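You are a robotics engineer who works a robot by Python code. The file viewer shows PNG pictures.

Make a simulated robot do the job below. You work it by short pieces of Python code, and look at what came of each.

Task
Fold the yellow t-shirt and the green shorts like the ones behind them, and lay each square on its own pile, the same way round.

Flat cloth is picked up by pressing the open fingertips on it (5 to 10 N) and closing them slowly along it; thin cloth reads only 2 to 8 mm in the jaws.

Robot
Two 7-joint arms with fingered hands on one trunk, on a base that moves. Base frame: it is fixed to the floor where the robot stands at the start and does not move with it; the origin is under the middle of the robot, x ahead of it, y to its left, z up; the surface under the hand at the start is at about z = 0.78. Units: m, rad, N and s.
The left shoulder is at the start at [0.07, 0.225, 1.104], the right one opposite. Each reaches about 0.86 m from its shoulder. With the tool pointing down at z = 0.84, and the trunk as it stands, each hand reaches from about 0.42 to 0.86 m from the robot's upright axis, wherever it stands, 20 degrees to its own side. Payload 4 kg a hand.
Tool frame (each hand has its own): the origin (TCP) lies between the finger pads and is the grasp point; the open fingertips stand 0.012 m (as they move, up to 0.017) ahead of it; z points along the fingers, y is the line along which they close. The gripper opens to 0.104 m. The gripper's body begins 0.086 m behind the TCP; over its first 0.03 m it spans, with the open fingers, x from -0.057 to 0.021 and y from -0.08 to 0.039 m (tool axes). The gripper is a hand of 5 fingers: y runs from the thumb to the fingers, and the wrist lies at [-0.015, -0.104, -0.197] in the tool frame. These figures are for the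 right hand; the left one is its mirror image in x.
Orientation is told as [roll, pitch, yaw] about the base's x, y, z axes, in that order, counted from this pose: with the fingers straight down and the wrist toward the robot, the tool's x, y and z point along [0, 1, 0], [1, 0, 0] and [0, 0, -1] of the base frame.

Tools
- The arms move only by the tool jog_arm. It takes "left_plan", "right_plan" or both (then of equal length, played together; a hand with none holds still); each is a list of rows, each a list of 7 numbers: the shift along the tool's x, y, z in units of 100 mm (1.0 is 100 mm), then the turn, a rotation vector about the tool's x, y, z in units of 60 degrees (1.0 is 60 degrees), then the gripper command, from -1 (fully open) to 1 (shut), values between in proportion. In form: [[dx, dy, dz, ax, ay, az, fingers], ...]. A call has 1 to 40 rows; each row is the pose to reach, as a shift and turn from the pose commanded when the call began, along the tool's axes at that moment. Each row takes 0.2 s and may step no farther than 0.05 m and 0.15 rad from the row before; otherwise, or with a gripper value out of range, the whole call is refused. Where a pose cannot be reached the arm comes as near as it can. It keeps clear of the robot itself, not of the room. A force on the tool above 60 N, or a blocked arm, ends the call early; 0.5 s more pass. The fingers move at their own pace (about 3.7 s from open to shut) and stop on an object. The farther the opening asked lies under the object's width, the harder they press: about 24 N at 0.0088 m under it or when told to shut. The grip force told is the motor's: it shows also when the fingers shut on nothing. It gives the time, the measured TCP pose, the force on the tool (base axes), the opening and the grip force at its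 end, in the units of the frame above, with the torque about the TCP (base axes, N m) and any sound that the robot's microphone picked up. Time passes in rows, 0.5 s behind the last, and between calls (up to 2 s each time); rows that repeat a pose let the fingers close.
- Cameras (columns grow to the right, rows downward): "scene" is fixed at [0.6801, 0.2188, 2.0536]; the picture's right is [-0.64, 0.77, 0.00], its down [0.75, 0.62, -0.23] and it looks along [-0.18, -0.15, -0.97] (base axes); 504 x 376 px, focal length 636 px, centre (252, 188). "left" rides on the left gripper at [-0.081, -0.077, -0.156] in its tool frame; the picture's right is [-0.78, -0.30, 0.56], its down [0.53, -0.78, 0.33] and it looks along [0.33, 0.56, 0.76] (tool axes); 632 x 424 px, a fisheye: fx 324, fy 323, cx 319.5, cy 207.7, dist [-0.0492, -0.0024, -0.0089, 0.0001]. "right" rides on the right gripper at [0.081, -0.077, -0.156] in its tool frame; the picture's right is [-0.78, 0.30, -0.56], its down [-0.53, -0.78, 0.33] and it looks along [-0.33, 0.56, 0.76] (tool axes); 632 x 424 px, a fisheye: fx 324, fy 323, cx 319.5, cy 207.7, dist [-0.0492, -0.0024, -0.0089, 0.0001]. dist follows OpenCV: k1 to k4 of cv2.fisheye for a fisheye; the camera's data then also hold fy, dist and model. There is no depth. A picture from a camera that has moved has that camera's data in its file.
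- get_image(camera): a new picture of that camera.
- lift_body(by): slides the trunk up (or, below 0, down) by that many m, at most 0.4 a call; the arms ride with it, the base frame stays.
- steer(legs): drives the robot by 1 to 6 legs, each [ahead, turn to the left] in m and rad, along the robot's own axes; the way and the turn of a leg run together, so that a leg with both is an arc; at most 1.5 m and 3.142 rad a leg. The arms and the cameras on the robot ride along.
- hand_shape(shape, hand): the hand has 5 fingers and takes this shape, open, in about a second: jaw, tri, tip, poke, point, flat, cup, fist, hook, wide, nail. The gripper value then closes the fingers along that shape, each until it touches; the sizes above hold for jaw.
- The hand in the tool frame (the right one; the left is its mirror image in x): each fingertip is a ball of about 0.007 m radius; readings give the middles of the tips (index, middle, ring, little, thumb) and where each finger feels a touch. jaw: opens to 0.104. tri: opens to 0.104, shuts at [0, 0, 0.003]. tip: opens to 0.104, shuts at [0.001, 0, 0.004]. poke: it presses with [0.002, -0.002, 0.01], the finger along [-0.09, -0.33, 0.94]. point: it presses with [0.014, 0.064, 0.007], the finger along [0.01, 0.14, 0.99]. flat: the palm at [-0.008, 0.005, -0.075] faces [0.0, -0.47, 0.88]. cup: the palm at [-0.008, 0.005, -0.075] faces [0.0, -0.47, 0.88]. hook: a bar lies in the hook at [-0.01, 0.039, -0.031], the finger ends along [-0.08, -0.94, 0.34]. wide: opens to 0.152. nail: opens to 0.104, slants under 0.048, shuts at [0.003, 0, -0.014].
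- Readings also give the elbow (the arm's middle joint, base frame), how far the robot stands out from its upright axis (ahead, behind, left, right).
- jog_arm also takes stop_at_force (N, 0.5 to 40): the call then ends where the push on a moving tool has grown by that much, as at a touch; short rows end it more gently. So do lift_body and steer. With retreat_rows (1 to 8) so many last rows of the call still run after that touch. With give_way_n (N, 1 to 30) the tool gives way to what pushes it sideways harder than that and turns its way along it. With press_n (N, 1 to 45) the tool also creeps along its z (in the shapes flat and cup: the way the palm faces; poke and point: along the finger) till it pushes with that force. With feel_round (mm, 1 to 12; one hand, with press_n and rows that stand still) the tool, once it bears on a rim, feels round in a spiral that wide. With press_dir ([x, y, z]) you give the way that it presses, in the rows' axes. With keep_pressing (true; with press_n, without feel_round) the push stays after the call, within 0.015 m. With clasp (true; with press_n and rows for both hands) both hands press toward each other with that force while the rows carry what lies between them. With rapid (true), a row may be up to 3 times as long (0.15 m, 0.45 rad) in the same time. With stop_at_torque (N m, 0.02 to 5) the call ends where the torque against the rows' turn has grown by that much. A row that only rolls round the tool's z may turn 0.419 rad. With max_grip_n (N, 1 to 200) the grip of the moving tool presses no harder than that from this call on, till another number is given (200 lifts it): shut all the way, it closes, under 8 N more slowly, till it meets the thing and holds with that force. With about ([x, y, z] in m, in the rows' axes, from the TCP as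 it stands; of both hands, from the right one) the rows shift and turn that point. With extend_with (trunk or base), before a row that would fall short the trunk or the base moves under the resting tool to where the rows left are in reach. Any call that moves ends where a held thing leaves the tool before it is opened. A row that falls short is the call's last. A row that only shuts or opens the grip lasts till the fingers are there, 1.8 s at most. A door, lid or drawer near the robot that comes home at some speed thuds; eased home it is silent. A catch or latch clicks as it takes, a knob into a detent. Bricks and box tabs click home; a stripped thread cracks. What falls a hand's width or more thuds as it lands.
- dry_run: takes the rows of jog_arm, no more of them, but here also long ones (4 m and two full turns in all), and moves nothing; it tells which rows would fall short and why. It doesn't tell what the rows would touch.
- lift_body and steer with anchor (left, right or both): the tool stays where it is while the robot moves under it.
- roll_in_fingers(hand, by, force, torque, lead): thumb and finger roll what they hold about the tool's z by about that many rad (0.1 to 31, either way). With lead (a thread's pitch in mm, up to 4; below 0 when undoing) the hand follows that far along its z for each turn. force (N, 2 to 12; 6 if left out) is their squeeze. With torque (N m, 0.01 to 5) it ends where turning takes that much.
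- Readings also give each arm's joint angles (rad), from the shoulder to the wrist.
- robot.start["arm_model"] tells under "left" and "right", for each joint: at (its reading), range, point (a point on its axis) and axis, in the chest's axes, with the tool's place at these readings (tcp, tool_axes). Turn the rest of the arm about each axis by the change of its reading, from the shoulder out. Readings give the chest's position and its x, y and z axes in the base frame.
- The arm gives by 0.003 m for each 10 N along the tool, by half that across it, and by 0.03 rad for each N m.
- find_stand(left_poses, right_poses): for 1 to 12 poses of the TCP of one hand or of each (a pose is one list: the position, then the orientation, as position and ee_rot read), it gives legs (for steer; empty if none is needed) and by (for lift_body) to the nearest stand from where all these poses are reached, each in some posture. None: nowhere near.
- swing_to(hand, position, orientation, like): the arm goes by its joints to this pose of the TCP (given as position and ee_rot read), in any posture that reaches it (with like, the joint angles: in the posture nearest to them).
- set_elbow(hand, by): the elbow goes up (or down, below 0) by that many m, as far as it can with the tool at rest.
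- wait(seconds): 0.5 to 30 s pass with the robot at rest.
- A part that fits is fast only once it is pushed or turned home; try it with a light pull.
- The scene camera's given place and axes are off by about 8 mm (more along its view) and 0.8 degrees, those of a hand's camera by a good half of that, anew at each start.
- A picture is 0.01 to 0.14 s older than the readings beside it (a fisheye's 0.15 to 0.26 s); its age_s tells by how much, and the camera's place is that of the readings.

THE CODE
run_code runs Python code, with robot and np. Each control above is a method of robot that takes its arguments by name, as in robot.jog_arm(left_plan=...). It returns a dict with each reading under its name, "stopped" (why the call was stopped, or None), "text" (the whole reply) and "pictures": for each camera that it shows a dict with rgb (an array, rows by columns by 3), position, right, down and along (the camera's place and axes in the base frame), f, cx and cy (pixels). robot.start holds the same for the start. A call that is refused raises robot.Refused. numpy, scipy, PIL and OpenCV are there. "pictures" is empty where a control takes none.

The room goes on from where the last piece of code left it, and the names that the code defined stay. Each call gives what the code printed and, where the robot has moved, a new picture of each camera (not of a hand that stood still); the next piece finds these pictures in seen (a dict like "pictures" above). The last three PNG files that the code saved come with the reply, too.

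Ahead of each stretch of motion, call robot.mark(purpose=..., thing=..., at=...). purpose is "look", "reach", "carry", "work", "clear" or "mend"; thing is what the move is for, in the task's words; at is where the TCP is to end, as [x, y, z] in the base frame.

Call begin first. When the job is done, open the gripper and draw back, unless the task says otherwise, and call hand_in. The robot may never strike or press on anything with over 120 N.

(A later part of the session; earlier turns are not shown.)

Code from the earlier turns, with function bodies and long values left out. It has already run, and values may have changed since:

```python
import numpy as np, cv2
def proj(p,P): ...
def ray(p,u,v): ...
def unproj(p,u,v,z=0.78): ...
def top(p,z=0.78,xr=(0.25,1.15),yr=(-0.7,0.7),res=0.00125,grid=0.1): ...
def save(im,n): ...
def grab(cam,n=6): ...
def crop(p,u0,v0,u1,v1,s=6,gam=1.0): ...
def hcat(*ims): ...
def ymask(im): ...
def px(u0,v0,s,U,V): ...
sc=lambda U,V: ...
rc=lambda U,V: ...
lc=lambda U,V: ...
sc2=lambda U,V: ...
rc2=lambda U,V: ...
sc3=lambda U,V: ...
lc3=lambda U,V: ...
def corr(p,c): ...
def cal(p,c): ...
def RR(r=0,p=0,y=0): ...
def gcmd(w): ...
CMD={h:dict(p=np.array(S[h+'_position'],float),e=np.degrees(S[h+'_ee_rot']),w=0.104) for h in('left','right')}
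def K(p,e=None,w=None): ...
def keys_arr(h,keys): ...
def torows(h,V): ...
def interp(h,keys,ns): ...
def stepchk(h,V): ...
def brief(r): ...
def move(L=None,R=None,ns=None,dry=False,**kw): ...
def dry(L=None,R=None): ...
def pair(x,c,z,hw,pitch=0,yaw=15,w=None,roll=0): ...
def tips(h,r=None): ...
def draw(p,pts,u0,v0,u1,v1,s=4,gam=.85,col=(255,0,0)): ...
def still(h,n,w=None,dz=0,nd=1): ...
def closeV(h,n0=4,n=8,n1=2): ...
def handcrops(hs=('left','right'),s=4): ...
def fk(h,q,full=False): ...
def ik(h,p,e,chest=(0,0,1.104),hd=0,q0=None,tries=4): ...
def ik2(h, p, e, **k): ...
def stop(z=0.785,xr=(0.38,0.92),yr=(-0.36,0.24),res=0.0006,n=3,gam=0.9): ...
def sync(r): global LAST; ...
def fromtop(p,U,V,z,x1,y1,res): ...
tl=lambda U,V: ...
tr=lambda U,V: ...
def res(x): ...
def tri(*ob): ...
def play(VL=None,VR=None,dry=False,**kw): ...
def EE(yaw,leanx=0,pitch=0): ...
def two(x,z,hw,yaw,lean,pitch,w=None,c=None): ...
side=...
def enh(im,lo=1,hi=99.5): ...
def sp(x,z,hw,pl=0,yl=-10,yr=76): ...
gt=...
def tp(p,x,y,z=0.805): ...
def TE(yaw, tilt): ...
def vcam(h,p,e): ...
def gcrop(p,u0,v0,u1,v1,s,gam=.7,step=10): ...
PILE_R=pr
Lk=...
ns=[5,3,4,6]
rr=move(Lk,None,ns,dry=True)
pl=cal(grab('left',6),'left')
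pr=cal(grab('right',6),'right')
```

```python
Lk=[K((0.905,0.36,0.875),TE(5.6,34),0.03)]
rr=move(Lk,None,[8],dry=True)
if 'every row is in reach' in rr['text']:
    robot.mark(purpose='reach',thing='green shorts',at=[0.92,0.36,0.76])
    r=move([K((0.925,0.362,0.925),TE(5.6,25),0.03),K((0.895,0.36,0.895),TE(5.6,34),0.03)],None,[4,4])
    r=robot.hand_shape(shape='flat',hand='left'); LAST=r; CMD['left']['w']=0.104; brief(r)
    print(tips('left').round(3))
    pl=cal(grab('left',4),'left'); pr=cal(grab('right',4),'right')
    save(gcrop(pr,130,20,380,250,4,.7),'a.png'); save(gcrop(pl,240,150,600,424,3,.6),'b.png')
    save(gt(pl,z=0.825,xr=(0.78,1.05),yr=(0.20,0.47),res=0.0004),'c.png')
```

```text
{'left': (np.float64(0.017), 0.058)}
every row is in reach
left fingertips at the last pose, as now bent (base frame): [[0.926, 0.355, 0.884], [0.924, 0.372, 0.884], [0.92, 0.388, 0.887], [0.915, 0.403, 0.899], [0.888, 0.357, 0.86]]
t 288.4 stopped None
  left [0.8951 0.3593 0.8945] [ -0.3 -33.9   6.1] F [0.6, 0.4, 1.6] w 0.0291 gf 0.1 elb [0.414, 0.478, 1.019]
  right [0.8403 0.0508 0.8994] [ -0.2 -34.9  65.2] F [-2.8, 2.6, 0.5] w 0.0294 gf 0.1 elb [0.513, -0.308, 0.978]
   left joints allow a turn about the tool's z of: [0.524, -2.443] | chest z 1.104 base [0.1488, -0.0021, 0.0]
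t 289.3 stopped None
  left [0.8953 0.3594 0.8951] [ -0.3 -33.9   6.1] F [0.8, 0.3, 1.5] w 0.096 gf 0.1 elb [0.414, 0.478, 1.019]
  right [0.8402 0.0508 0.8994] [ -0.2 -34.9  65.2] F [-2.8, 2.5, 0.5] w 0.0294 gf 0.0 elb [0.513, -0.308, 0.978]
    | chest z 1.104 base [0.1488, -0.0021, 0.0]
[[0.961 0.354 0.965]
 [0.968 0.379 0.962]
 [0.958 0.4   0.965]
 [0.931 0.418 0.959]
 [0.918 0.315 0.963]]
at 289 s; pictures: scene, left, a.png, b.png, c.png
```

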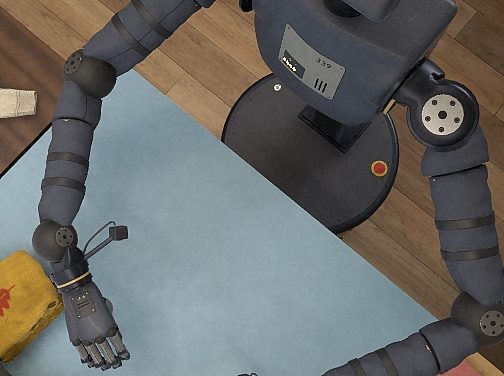

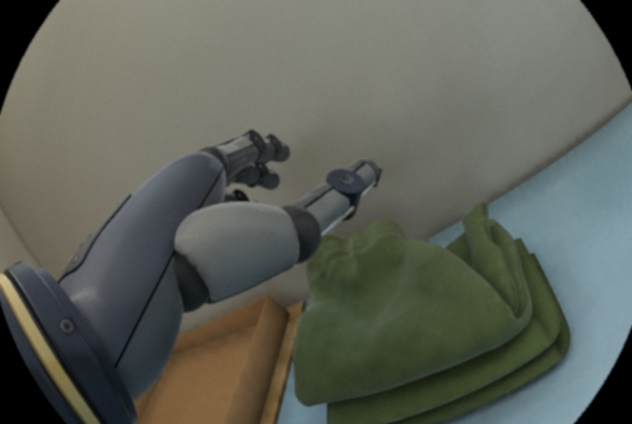

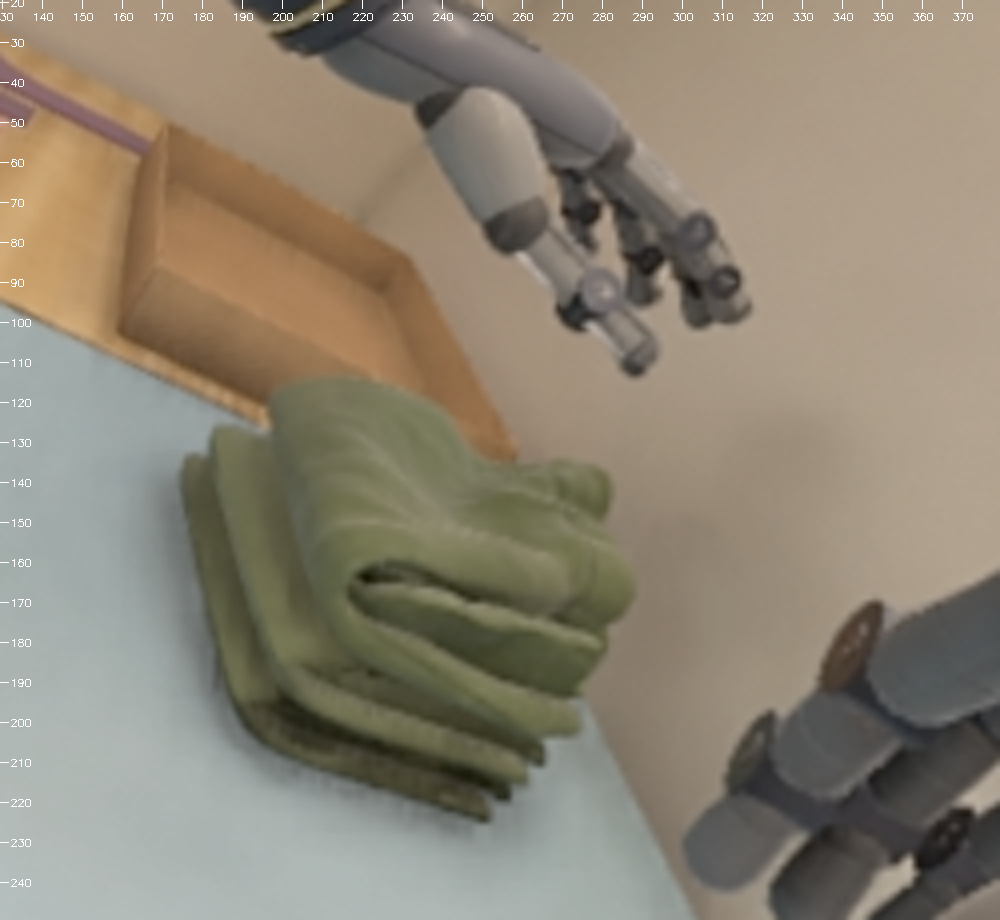

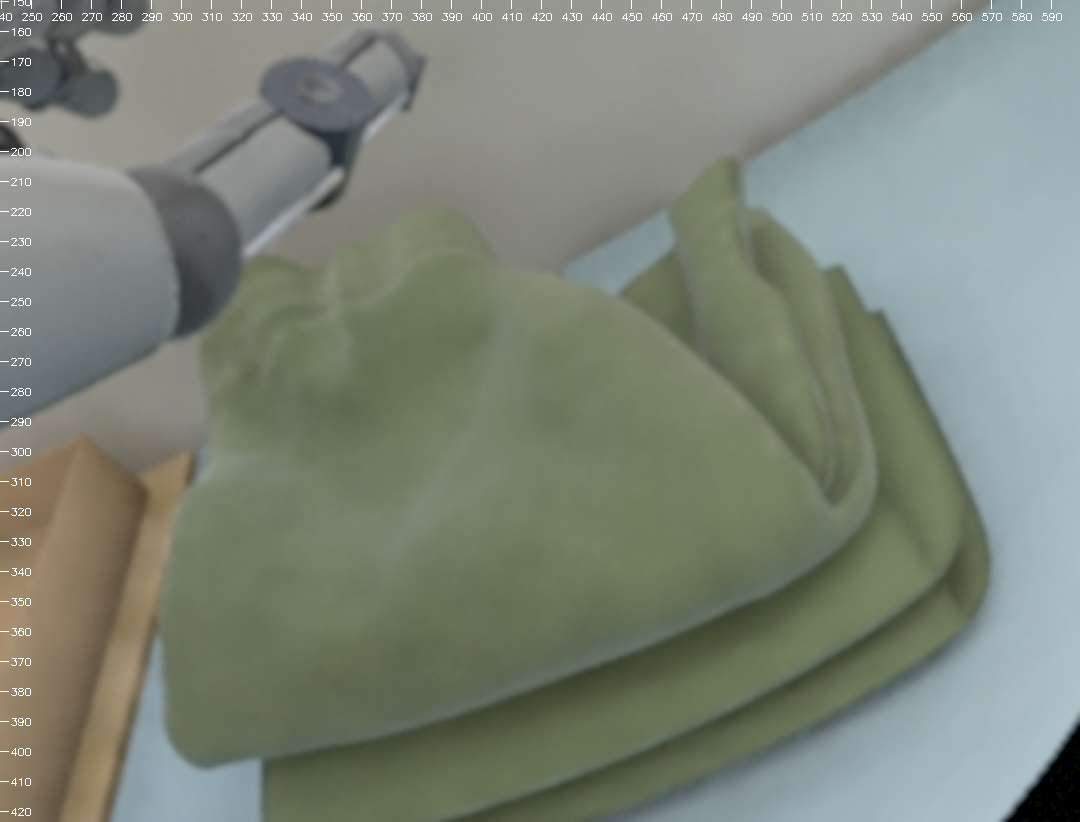

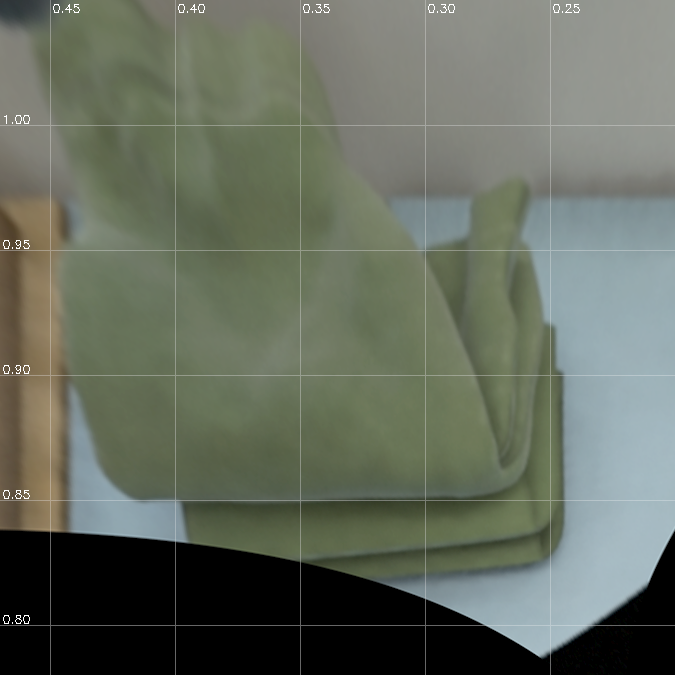

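```python
e=TE(5.6,34)
rr=move([K((0.927,0.364,0.81),e),K((0.927,0.364,0.748),e)],None,[5,8],dry=True)
if 'every row is in reach' in rr['text']:
    robot.mark(purpose='work',thing='green shorts',at=[0.927,0.364,0.755])
    r=move([K((0.924,0.364,0.835),e),K((0.927,0.364,0.79),e)],None,[4,4])
    r=move([K((0.925,0.363,0.746),e)],None,[8],stop_at_force=8)
    print(tips('left').round(3))
    pl=cal(grab('left',3),'left'); pr=cal(grab('right',3),'right')
    save(gcrop(pr,130,60,340,250,5,.7),'a.png')
```

```text
{'left': (np.float64(0.024), 0.0)}
every row is in reach
left fingertips at the last pose, as now bent (base frame): [[0.993, 0.359, 0.819], [1.001, 0.383, 0.816], [0.99, 0.404, 0.82], [0.963, 0.422, 0.812], [0.951, 0.319, 0.817]]
t 291.3 stopped None
  left [0.927  0.3646 0.7897] [ -0.2 -33.8   6.1] F [-0.6, -0.4, 2.3] w 0.096 gf 0.0 elb [0.436, 0.432, 0.965]
  right [0.8402 0.0508 0.8993] [ -0.2 -34.9  65.2] F [-2.7, 2.6, 0.5] w 0.0294 gf 0.0 elb [0.513, -0.308, 0.978]
   left joints allow a turn about the tool's z of: [1.222, -1.92] | chest z 1.1046 base [0.1488, -0.0021, 0.0]
!! resync left [ 0.0001 -0.0007  0.0197]
t 293.5 stopped stopped in row 6 (left hand): the force on the tool changed by as much as was asked; the commanded pose now lies on the row's line, as far along as the tool got
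  left [0.9251 0.3623 0.7657] [ -0.3 -33.6   6.1] F [0.2, -0.9, 2.6] w 0.096 gf 0.1 elb [0.435, 0.422, 0.9501]
  right [0.8396 0.0506 0.8997] [ -0.2 -35.   65.2] F [-1.8, 1.7, 0.4] w 0.0294 gf 0.1 elb [0.513, -0.308, 0.978]
   left joints allow a turn about the tool's z of: [1.222, -1.745] | stopped in row 6 (left hand): the force on the tool changed by as much as was asked; the commanded pose now lies on the row's line, as far along as the tool got | chest z 1.1045 base [0.1488, -0.0021, 0.0]
[[0.993 0.357 0.839]
 [1.    0.382 0.841]
 [0.99  0.403 0.839]
 [0.962 0.422 0.837]
 [0.951 0.325 0.836]]
at 294 s; pictures: scene, left, a.png
```

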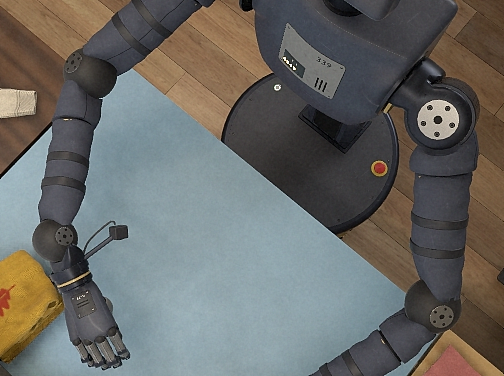

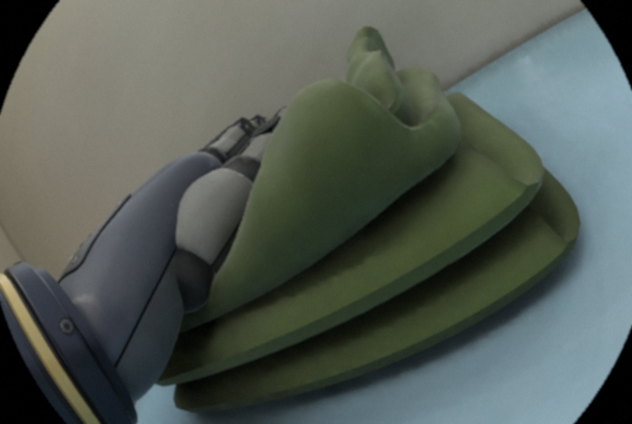

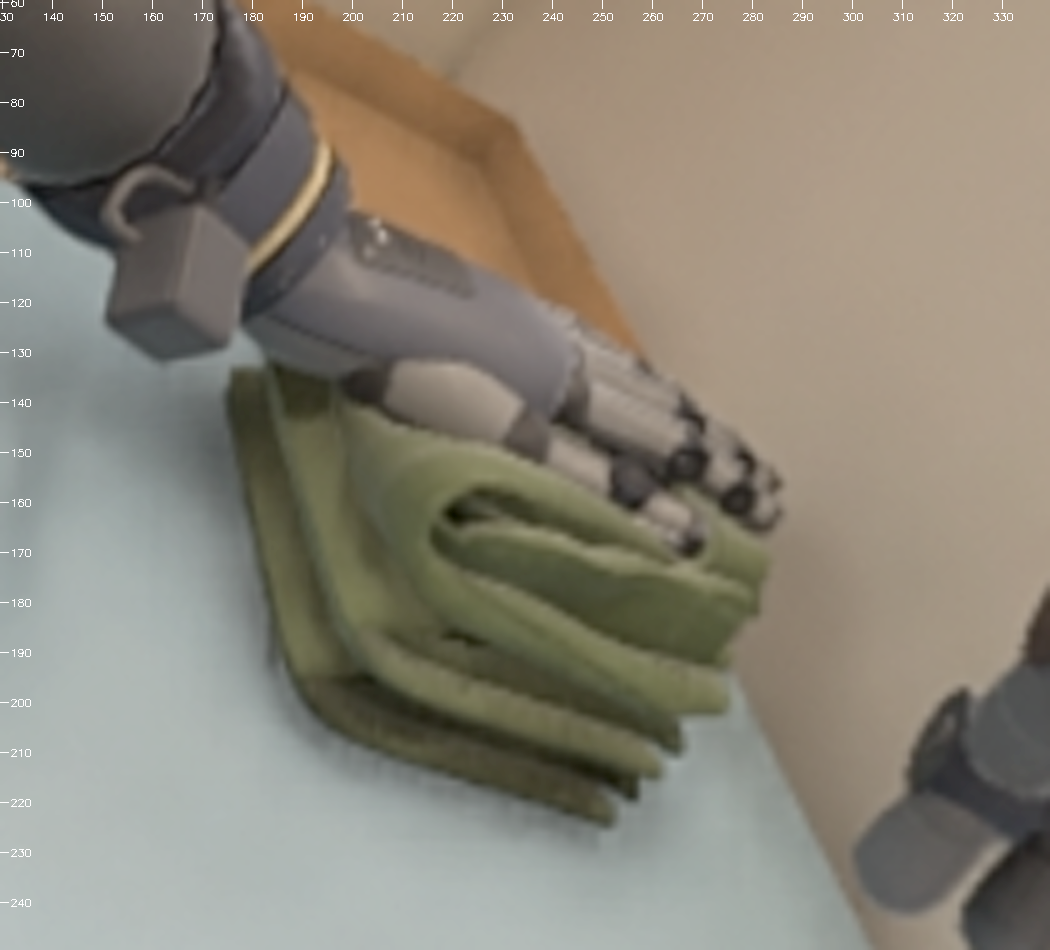

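```python
e=TE(5.6,34)
Lk=[K((0.924,0.360,0.80),e),K((0.918,0.325,0.84),e),K((0.915,0.295,0.845),e)]
rr=move(Lk,None,[4,4,3],dry=True)
if 'every row is in reach' in rr['text']:
    robot.mark(purpose='reach',thing='green shorts',at=[0.915,0.295,0.845])
    r=move(Lk,None,[4,4,3])
    pl=cal(grab('left',4),'left'); pr=cal(grab('right',4),'right')
    save(gcrop(pr,150,70,340,250,5,.7),'a.png'); save(gcrop(pl,200,100,560,424,3,.6),'b.png')
```

```text
{'left': (np.float64(0.016), 0.0)}
every row is in reach
left fingertips at the last pose, as now bent (base frame): [[0.982, 0.29, 0.917], [0.991, 0.314, 0.919], [0.98, 0.335, 0.918], [0.952, 0.355, 0.915], [0.941, 0.257, 0.914]]
t 296.2 stopped None
  left [0.9159 0.2956 0.8428] [ -0.2 -33.9   6.1] F [0.6, 1.4, -0.2] w 0.096 gf 0.1 elb [0.443, 0.431, 0.977]
  right [0.8401 0.0509 0.8993] [ -0.2 -34.9  65.2] F [-1.6, 1.2, 0.4] w 0.0294 gf 0.0 elb [0.512, -0.308, 0.978]
   left joints allow a turn about the tool's z of: [1.92, -2.094] | chest z 1.1051 base [0.1488, -0.0021, 0.0]
at 296 s; pictures: scene, left, a.png, b.png
```

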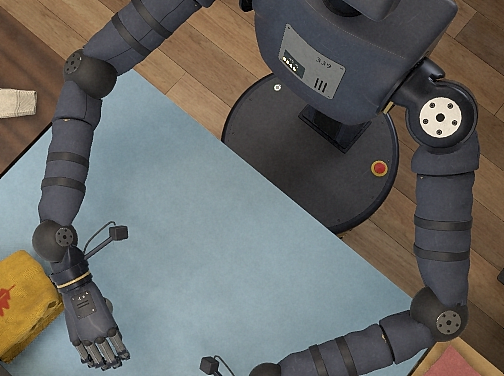

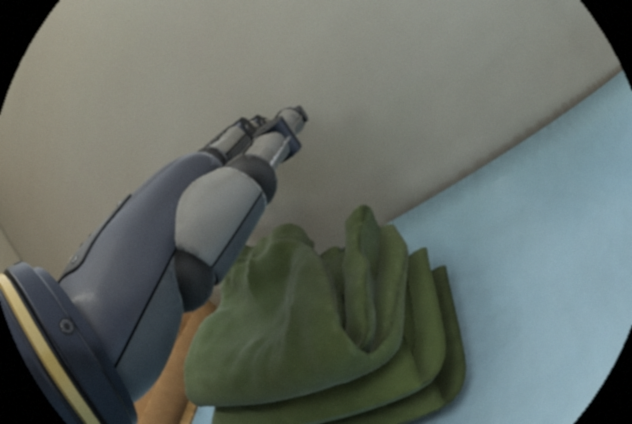

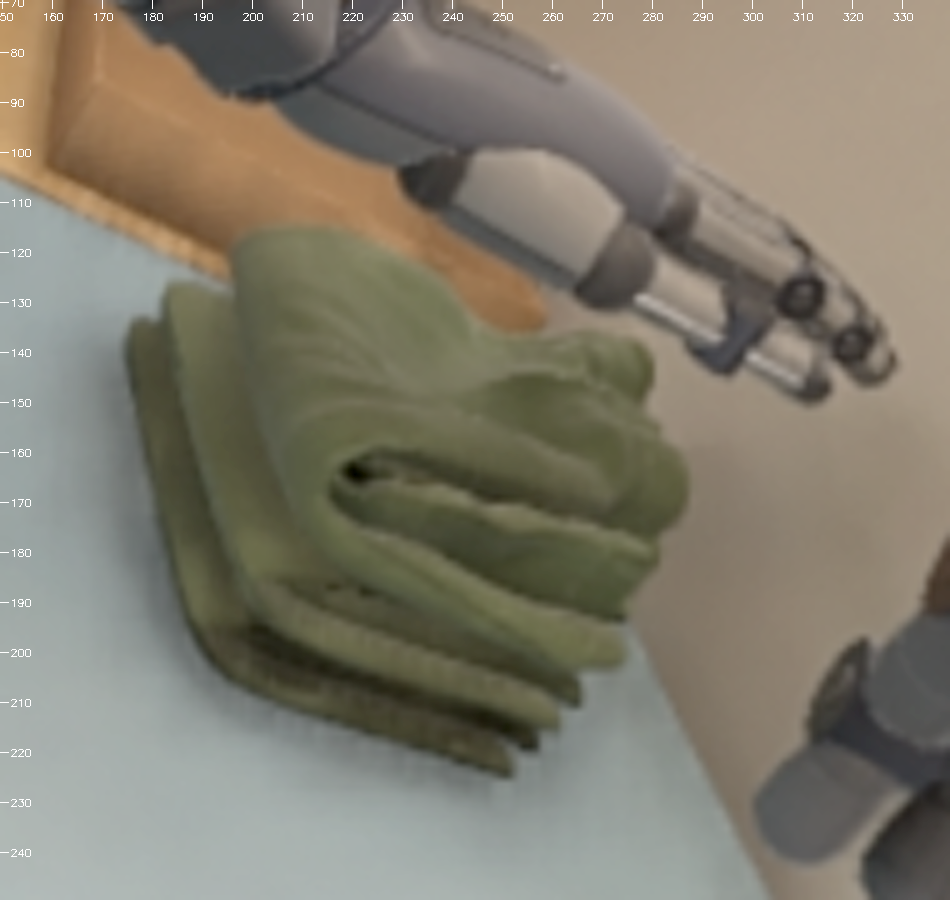

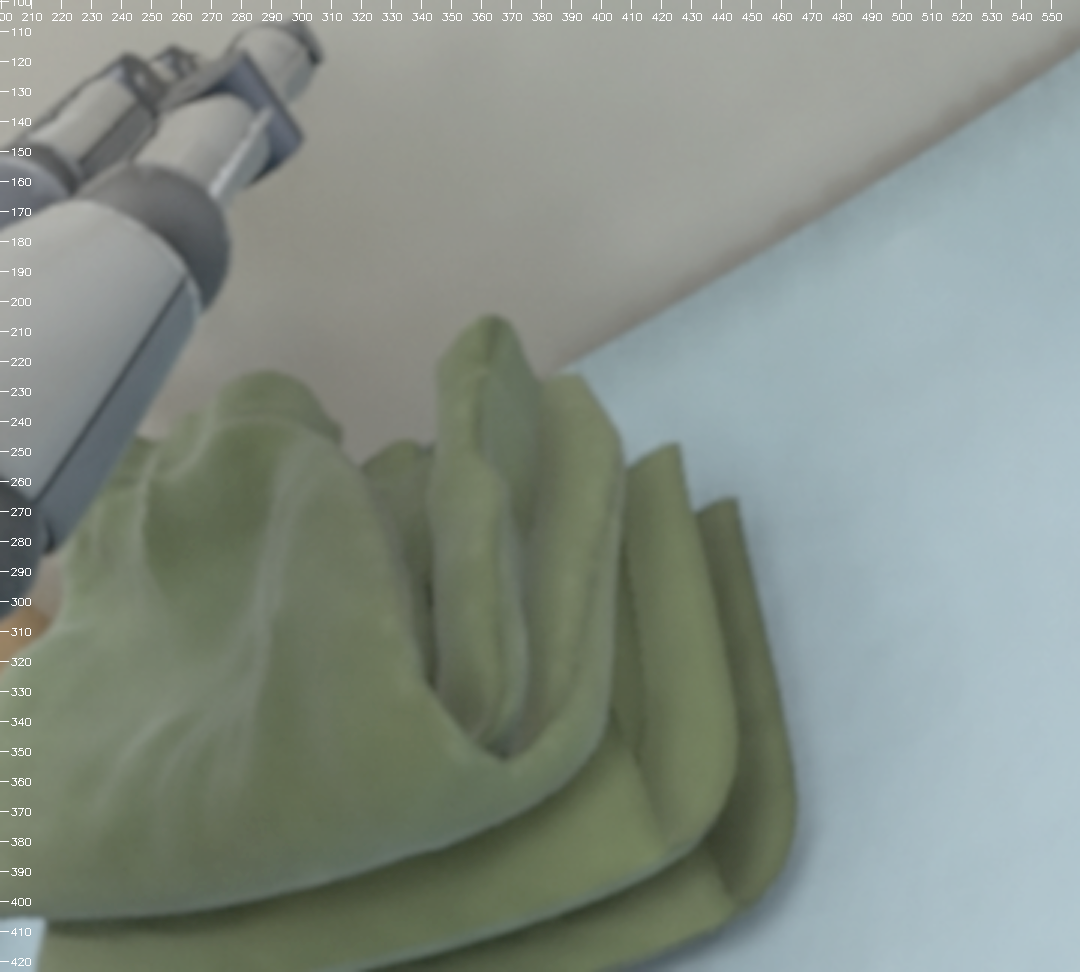

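```python
e=TE(5.6,32)
Lk=[K((0.922,0.272,0.798),e),K((0.919,0.260,0.778),e),K((0.917,0.249,0.768),e)]
rr=move(Lk,None,[5,3,3],dry=True)
if 'every row is in reach' in rr['text']:
    robot.mark(purpose='work',thing='green shorts',at=[0.917,0.249,0.76])
    r=move(Lk,None,[5,3,3])
    r=play(still('left',10),None,press_n=7)
    print(tips('left').round(3), r.get('left_mean force'))
    pl=cal(grab('left',3),'left'); pr=cal(grab('right',3),'right')
    save(gcrop(pr,130,70,340,250,5,.7),'a.png')
```

```text
{'left': (np.float64(0.013), 0.01)}
every row is in reach
left fingertips at the last pose, as now bent (base frame): [[0.986, 0.244, 0.84], [0.995, 0.268, 0.841], [0.984, 0.289, 0.84], [0.956, 0.308, 0.838], [0.944, 0.212, 0.838]]
t 298.8 stopped None
  left [0.9174 0.2493 0.7676] [  0.2 -32.    5.8] F [1.2, 1.0, 0.9] w 0.096 gf 0.2 elb [0.455, 0.387, 0.939]
  right [0.8402 0.0508 0.8994] [ -0.2 -34.9  65.2] F [-1.6, 1.2, 0.3] w 0.0294 gf 0.1 elb [0.513, -0.308, 0.978]
   left joints allow a turn about the tool's z of: [1.745, -1.745] | chest z 1.1048 base [0.1488, -0.0021, 0.0]
t 301.2 stopped None
  left [0.9174 0.249  0.7535] [  0.5 -32.    5.7] F [-0.3, -0.8, 5.2] w 0.096 gf 0.1 elb [0.454, 0.381, 0.932]
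  right [0.8397 0.0506 0.8998] [ -0.2 -35.   65.2] F [-1.6, 1.3, 0.5] w 0.0294 gf 0.1 elb [0.513, -0.308, 0.978]
   left joints allow a turn about the tool's z of: [1.571, -1.745] | chest z 1.1048 base [0.1488, -0.0021, 0.0]
[[0.987 0.243 0.825]
 [0.995 0.268 0.826]
 [0.984 0.289 0.826]
 [0.955 0.308 0.826]
 [0.944 0.212 0.823]] [0.39, -0.44, 2.33]
at 301 s; pictures: scene, left, a.png
```

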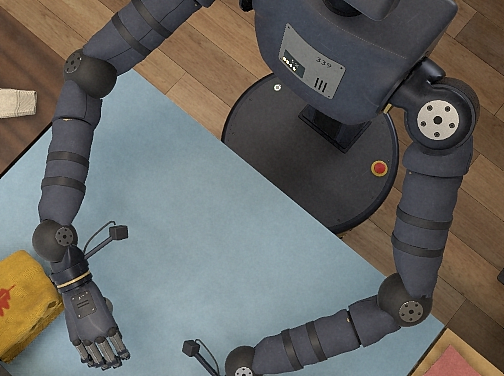

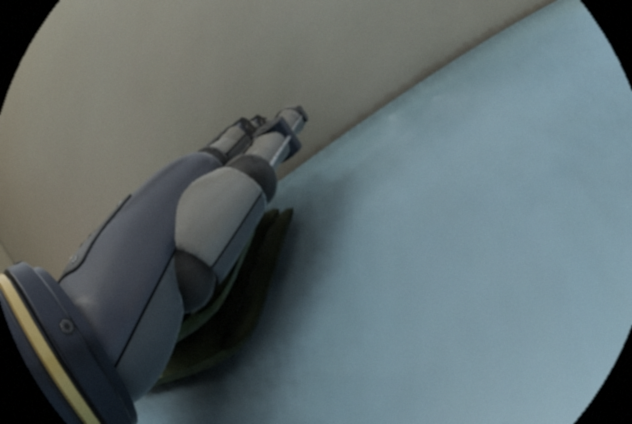

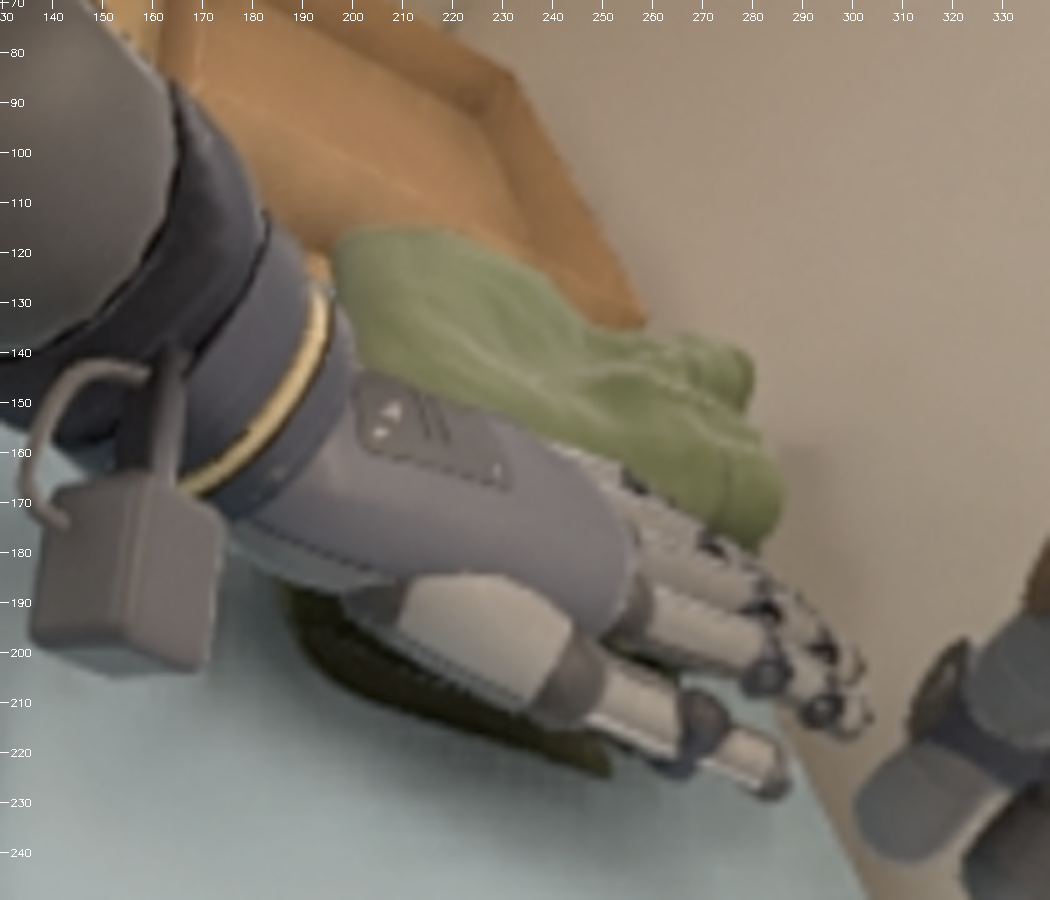

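```python
TT=np.array(LAST['left_fingertips']); print(TT)
def tcp_for(tip,e,idx=1): return np.array(tip)-RR(*e)@TT[idx]
e2=TE(5.6,14)
p2=tcp_for((0.985,0.385,0.90),e2); print(p2.round(3)); print((p2+TT@RR(*e2).T).round(3))
Lk=[K((0.917,0.247,0.80),TE(5.6,32)),K((0.905,0.30,0.865),TE(5.6,24)),K(p2,e2)]
rr=move(Lk,None,[4,5,6],dry=True)
if 'every row is in reach' in rr['text']:
    robot.mark(purpose='reach',thing='green shorts',at=p2.round(3).tolist())
    r=move(Lk,None,[4,5,6])
    pl=cal(grab('left',4),'left'); pr=cal(grab('right',4),'right')
    save(gcrop(pr,150,70,340,250,5,.7),'a.png'); save(gcrop(pl,240,130,600,424,3,.6),'b.png')
```

```text
[[-0.0124  0.0961 -0.0245]
 [ 0.0116  0.1055 -0.0199]
 [ 0.033   0.0979 -0.0234]
 [ 0.0554  0.0748 -0.0377]
 [-0.0392  0.0563 -0.0471]]
[0.889 0.364 0.855]
[[0.977 0.36  0.902]
 [0.985 0.385 0.9  ]
 [0.975 0.405 0.902]
 [0.947 0.425 0.91 ]
 [0.936 0.329 0.914]]
{'left': (np.float64(0.021), 0.038)}
every row is in reach
left fingertips at the last pose, as now bent (base frame): [[0.977, 0.361, 0.903], [0.986, 0.385, 0.901], [0.975, 0.406, 0.902], [0.947, 0.425, 0.91], [0.936, 0.329, 0.915]]
t 304.5 stopped None
  left [0.8894 0.3645 0.8554] [  0.  -14.1   5.7] F [0.8, -1.9, -0.2] w 0.096 gf 0.0 elb [0.442, 0.456, 1.027]
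  right [0.8401 0.0509 0.8994] [ -0.2 -34.9  65.2] F [-1.9, 1.0, 0.2] w 0.0294 gf 0.1 elb [0.513, -0.308, 0.978]
   left joints allow a turn about the tool's z of: [1.222, -1.745] | chest z 1.1041 base [0.1488, -0.0021, 0.0]
at 305 s; pictures: scene, left, a.png, b.png
```

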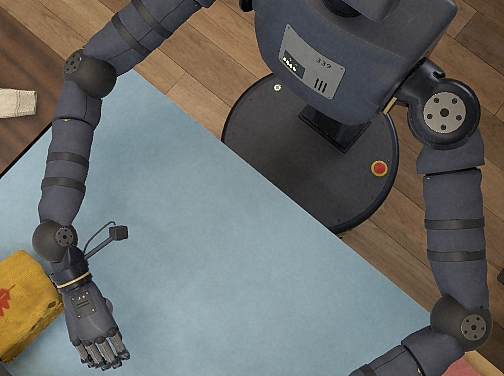

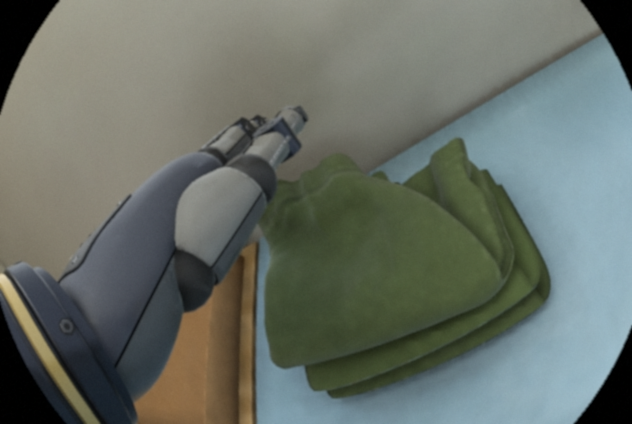

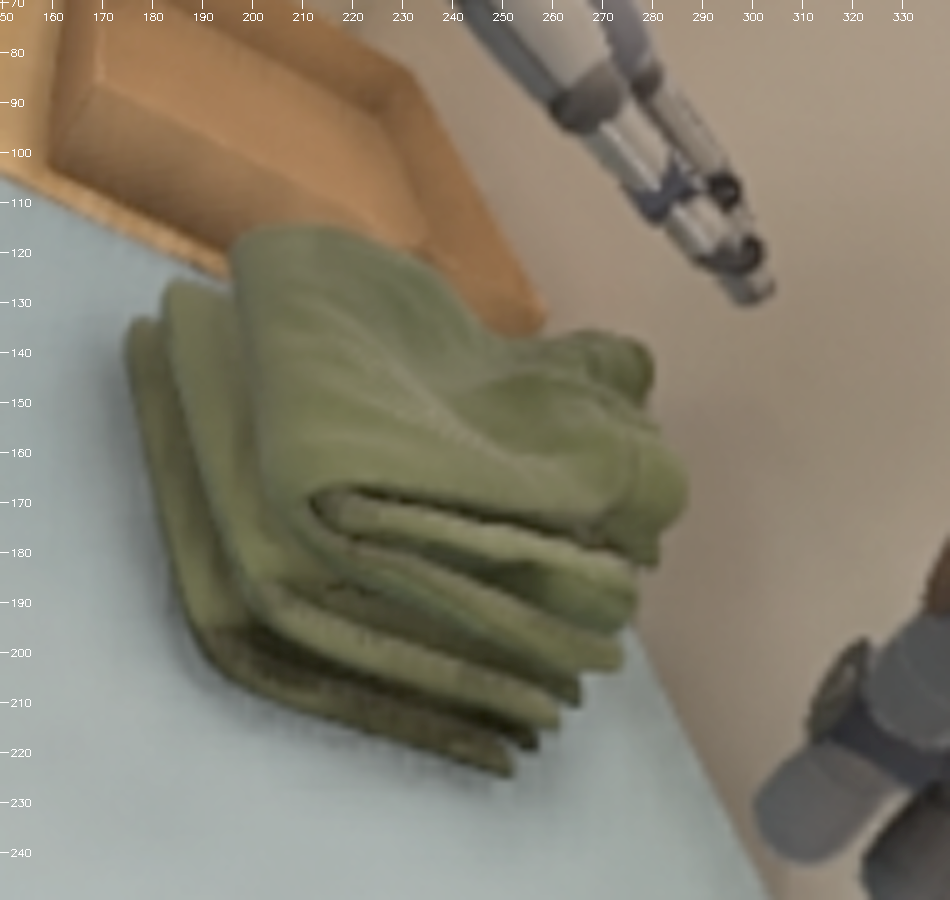

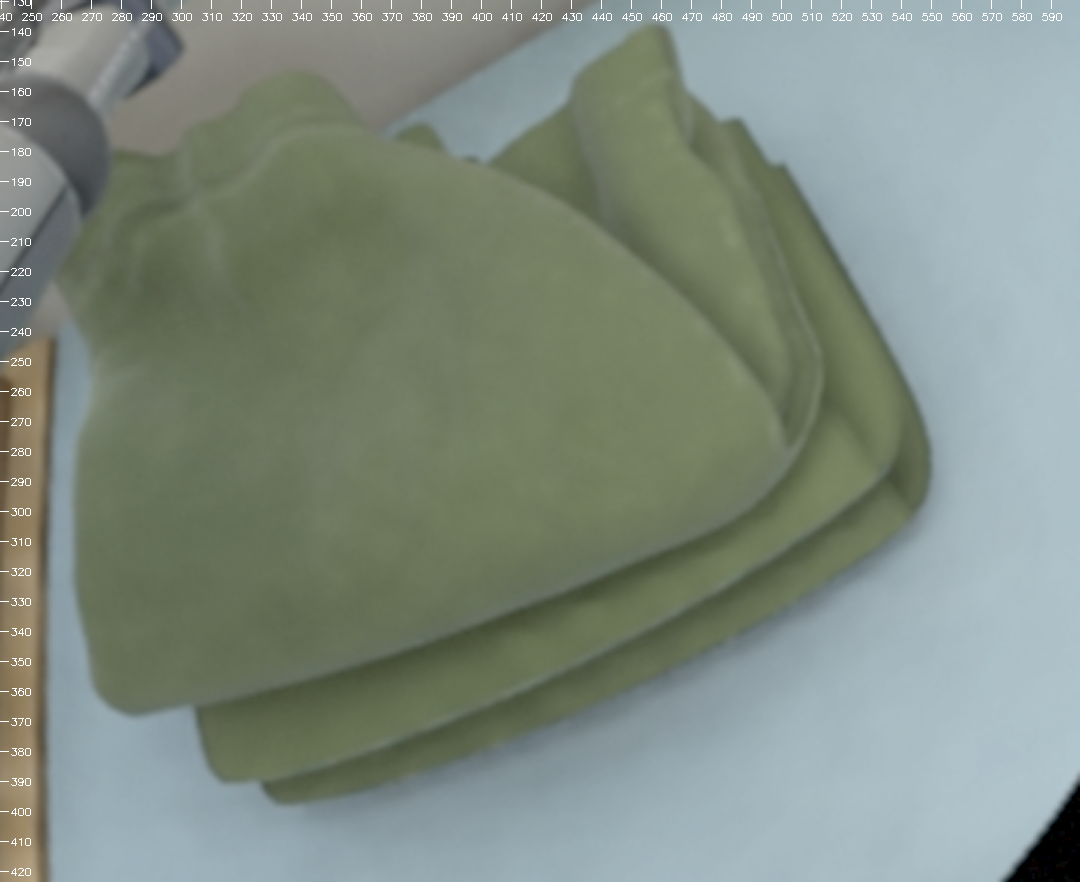

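```python
print('packet near-left',tri((pl,(277,362)),(pr,(198,119))))
print('pile near-left',tri((pl,(312,388)),(pr,(184,127))))
print('pile low near-left',tri((pl,(330,395)),(pr,(176,135))))
print('inner fold',tri((pl,(501,279)),(pr,(212,171))))
print('waist corner',tri((pl,(340,153)),(pr,(287,168))))
print('fin',tri((pl,(459,139)),(pr,(277,189))))
def outline(p,pts,z): return np.array([unproj(p,*uv,z=z)[:2] for uv in pts]).round(3).tolist()
print('fold edge',outline(pl,[(285,367),(340,352),(400,336),(450,315),(490,296)],0.822))
print('crease edge',outline(pl,[(270,350),(265,320),(265,280),(271,255),(262,230)],0.83))
print('pile edge',outline(pl,[(320,390),(400,365),(470,330),(530,290)],0.803))
save(hcat(gt(pl,z=0.825,xr=(0.79,1.05),yr=(0.21,0.47),res=0.0004),gt(pl,z=0.803,xr=(0.79,1.05),yr=(0.21,0.47),res=0.0004)),'a.png')
```

```text
packet near-left (array([0.8574, 0.4299, 0.8189]), [[0.1, -1.2], [-0.5, -0.2]])
pile near-left (array([0.8377, 0.4124, 0.8031]), [[0.3, -2.5], [-1.0, -0.6]])
pile low near-left (array([0.8328, 0.41  , 0.7862]), [[0.2, -1.8], [-0.7, -0.4]])
inner fold (array([0.8575, 0.273 , 0.8205]), [[-0.7, -4.9], [-2.1, -0.4]])
waist corner (array([0.9959, 0.341 , 0.8417]), [[-1.1, -2.5], [-1.3, 0.4]])
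fin (array([0.9428, 0.2578, 0.8399]), [[-1.1, -2.9], [-1.5, 0.3]])
fold edge [[0.85, 0.42], [0.85, 0.375], [0.848, 0.335], [0.848, 0.305], [0.848, 0.282]]
crease edge [[0.862, 0.425], [0.887, 0.43], [0.922, 0.431], [0.943, 0.424], [0.976, 0.436]]
pile edge [[0.833, 0.406], [0.836, 0.346], [0.841, 0.3], [0.847, 0.26]]
at 305 s; pictures: a.png
```

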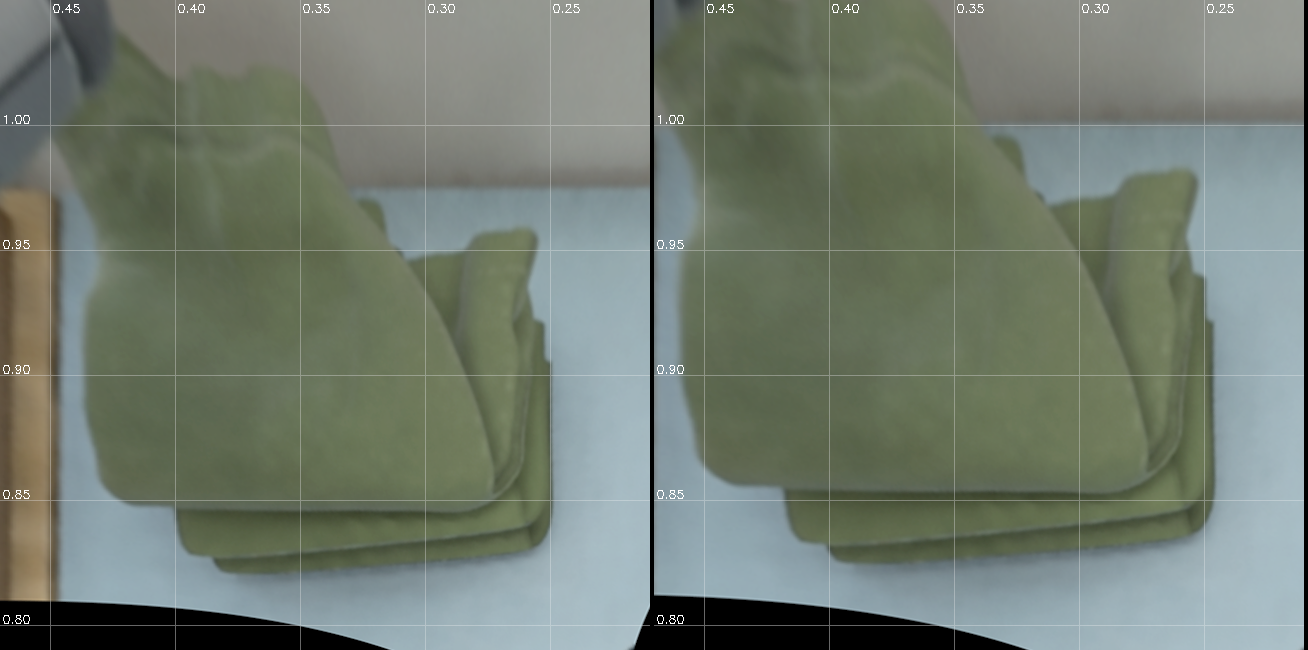

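```python
e0=TE(0,28.5)
Lk=[K((0.920,0.379,0.815),TE(1,26)),K((0.924,0.380,0.764),e0)]
rr=move(Lk,None,[6,5],dry=True)
if 'every row is in reach' in rr['text']:
    robot.mark(purpose='work',thing='green shorts',at=[0.912,0.367,0.752])
    r=move(Lk,None,[6,5])
    print(tips('left').round(3))
    V=still('left',18); s=np.r_[np.zeros(8),np.linspace(0,1,8)[1:],np.ones(3)]
    V[:,0]+=-0.012*s; V[:,1]+=-0.013*s; V[:,5]+=6*s
    r=play(V,None,press_n=5)
    print(tips('left').round(3), r.get('left_mean force'))
    pl=cal(grab('left',3),'left'); pr=cal(grab('right',3),'right')
    save(gcrop(pr,130,70,340,250,5,.7),'a.png')
```

```text
{'left': (np.float64(0.013), 0.052)}
every row is in reach
left fingertips at the last pose, as now bent (base frame): [[0.996, 0.368, 0.832], [1.008, 0.391, 0.832], [0.999, 0.413, 0.832], [0.972, 0.435, 0.832], [0.951, 0.34, 0.832]]
t 307.2 stopped None
  left [0.9238 0.3797 0.7644] [  0.  -28.2   0. ] F [0.7, -0.8, 2.7] w 0.096 gf 0.0 elb [0.44, 0.429, 0.969]
  right [0.8401 0.0507 0.8995] [ -0.2 -34.9  65.2] F [-2.2, 1.1, -0.1] w 0.0294 gf 0.1 elb [0.513, -0.308, 0.978]
   left joints allow a turn about the tool's z of: [0.0, -1.745] | chest z 1.1046 base [0.1488, -0.0021, 0.0]
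[[0.997 0.367 0.831]
 [1.007 0.391 0.832]
 [0.999 0.413 0.831]
 [0.972 0.435 0.833]
 [0.951 0.34  0.833]]
t 311.4 stopped None
  left [0.912  0.3672 0.7594] [ -0.5 -28.2   6.6] F [2.6, 3.8, 4.2] w 0.0 gf 0.0 elb [0.425, 0.42, 0.936]
  right [0.8398 0.0509 0.8996] [ -0.2 -34.9  65.2] F [-2.4, 1.0, -0.2] w 0.0294 gf 0.0 elb [0.513, -0.308, 0.978]
   left joints allow a turn about the tool's z of: [0.349, -1.745] | chest z 1.1046 base [0.1488, -0.0021, 0.0]
[[0.985 0.364 0.824]
 [0.994 0.388 0.827]
 [0.983 0.409 0.826]
 [0.954 0.428 0.828]
 [0.944 0.33  0.828]] [2.55, 3.54, 4.01]
at 312 s; pictures: scene, left, a.png
```

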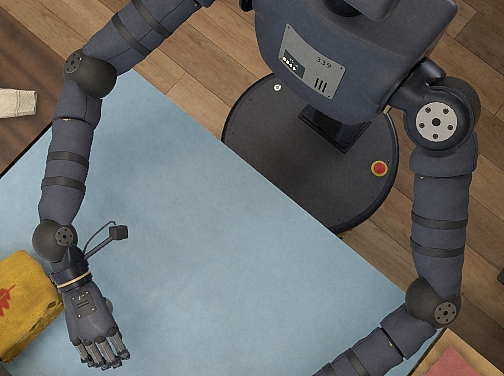

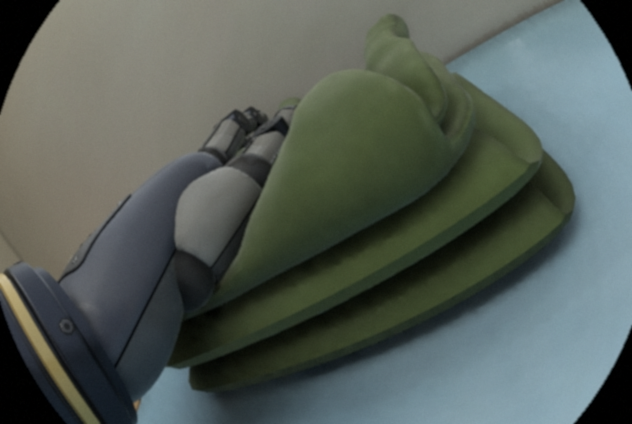

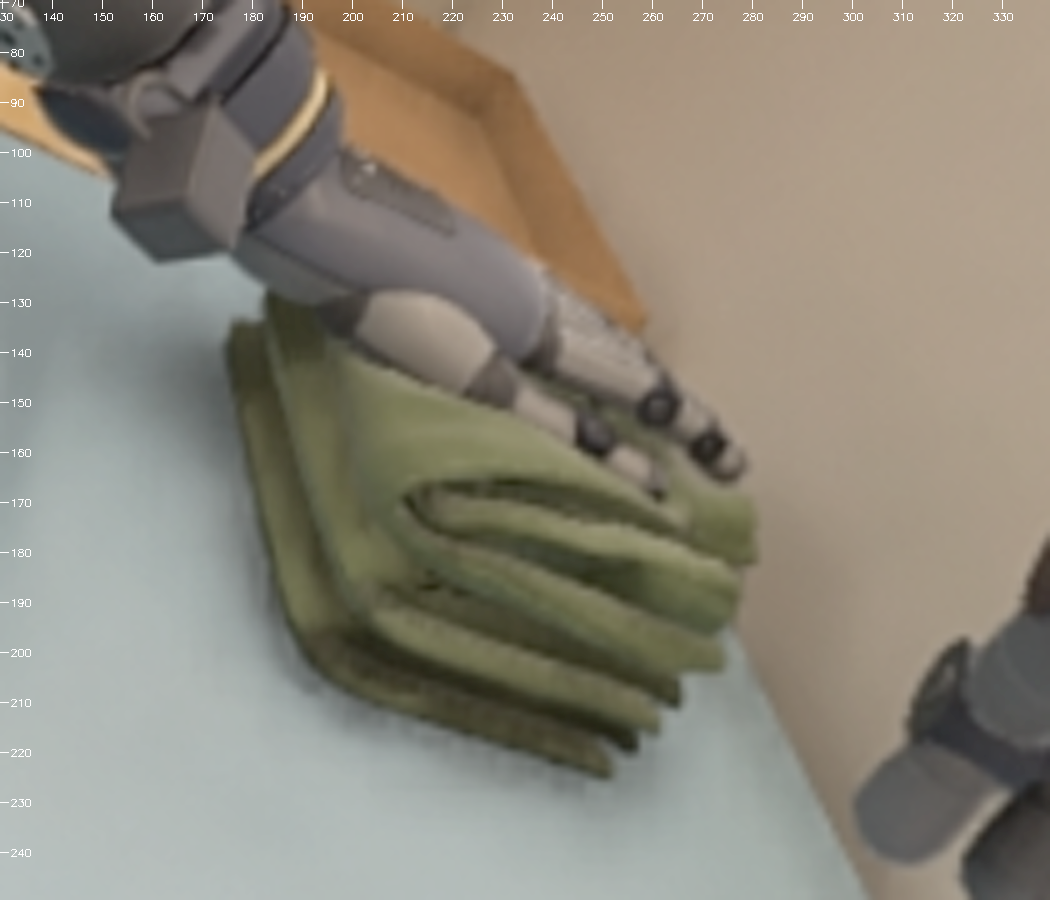

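```python
r=play(still('left',11),None,press_n=10)
print(tips('left').round(3), r.get('left_mean force'))
p=CMD['left']['p'].copy()
robot.mark(purpose='clear',thing='green shorts',at=[0.875,0.362,0.87])
r=move([K((p[0],p[1],0.80),TE(6,28)),K((0.875,0.362,0.87),TE(5.6,12))],None,[4,7])
pl=cal(grab('left',5),'left'); pr=cal(grab('right',5),'right')
save(gcrop(pr,150,70,340,250,5,.7),'a.png'); save(gcrop(pl,240,110,600,424,3,.6),'b.png')
save(hcat(gt(pl,z=0.825,xr=(0.79,1.05),yr=(0.21,0.47),res=0.0004),gt(pl,z=0.803,xr=(0.79,1.05),yr=(0.21,0.47),res=0.0004)),'c.png')
```

```text
t 314.6 stopped None
  left [0.9117 0.3663 0.758 ] [ -0.8 -28.3   6.6] F [3.1, 1.5, 10.2] w 0.096 gf 0.1 elb [0.426, 0.419, 0.935]
  right [0.8391 0.0505 0.9003] [ -0.2 -35.   65.3] F [-2.2, 1.1, 0.0] w 0.0294 gf 0.1 elb [0.513, -0.308, 0.978]
   left joints allow a turn about the tool's z of: [0.349, -1.745] | chest z 1.1046 base [0.1488, -0.0021, 0.0]
[[0.985 0.363 0.826]
 [0.993 0.388 0.825]
 [0.983 0.408 0.825]
 [0.953 0.427 0.826]
 [0.944 0.331 0.826]] [1.98, 1.12, 8.57]
t 317.3 stopped None
  left [0.8753 0.3618 0.8668] [ -0.1 -11.9   5.8] F [2.0, -0.4, -1.1] w 0.096 gf 0.1 elb [0.436, 0.455, 1.009]
  right [0.8402 0.0508 0.8994] [ -0.2 -34.9  65.2] F [-1.7, 1.7, -0.5] w 0.0294 gf 0.0 elb [0.513, -0.308, 0.978]
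   left joints allow a turn about the tool's z of: [1.222, -1.745] | chest z 1.1044 base [0.1488, -0.0021, 0.0]
at 317 s; pictures: scene, left, a.png, b.png, c.png
```

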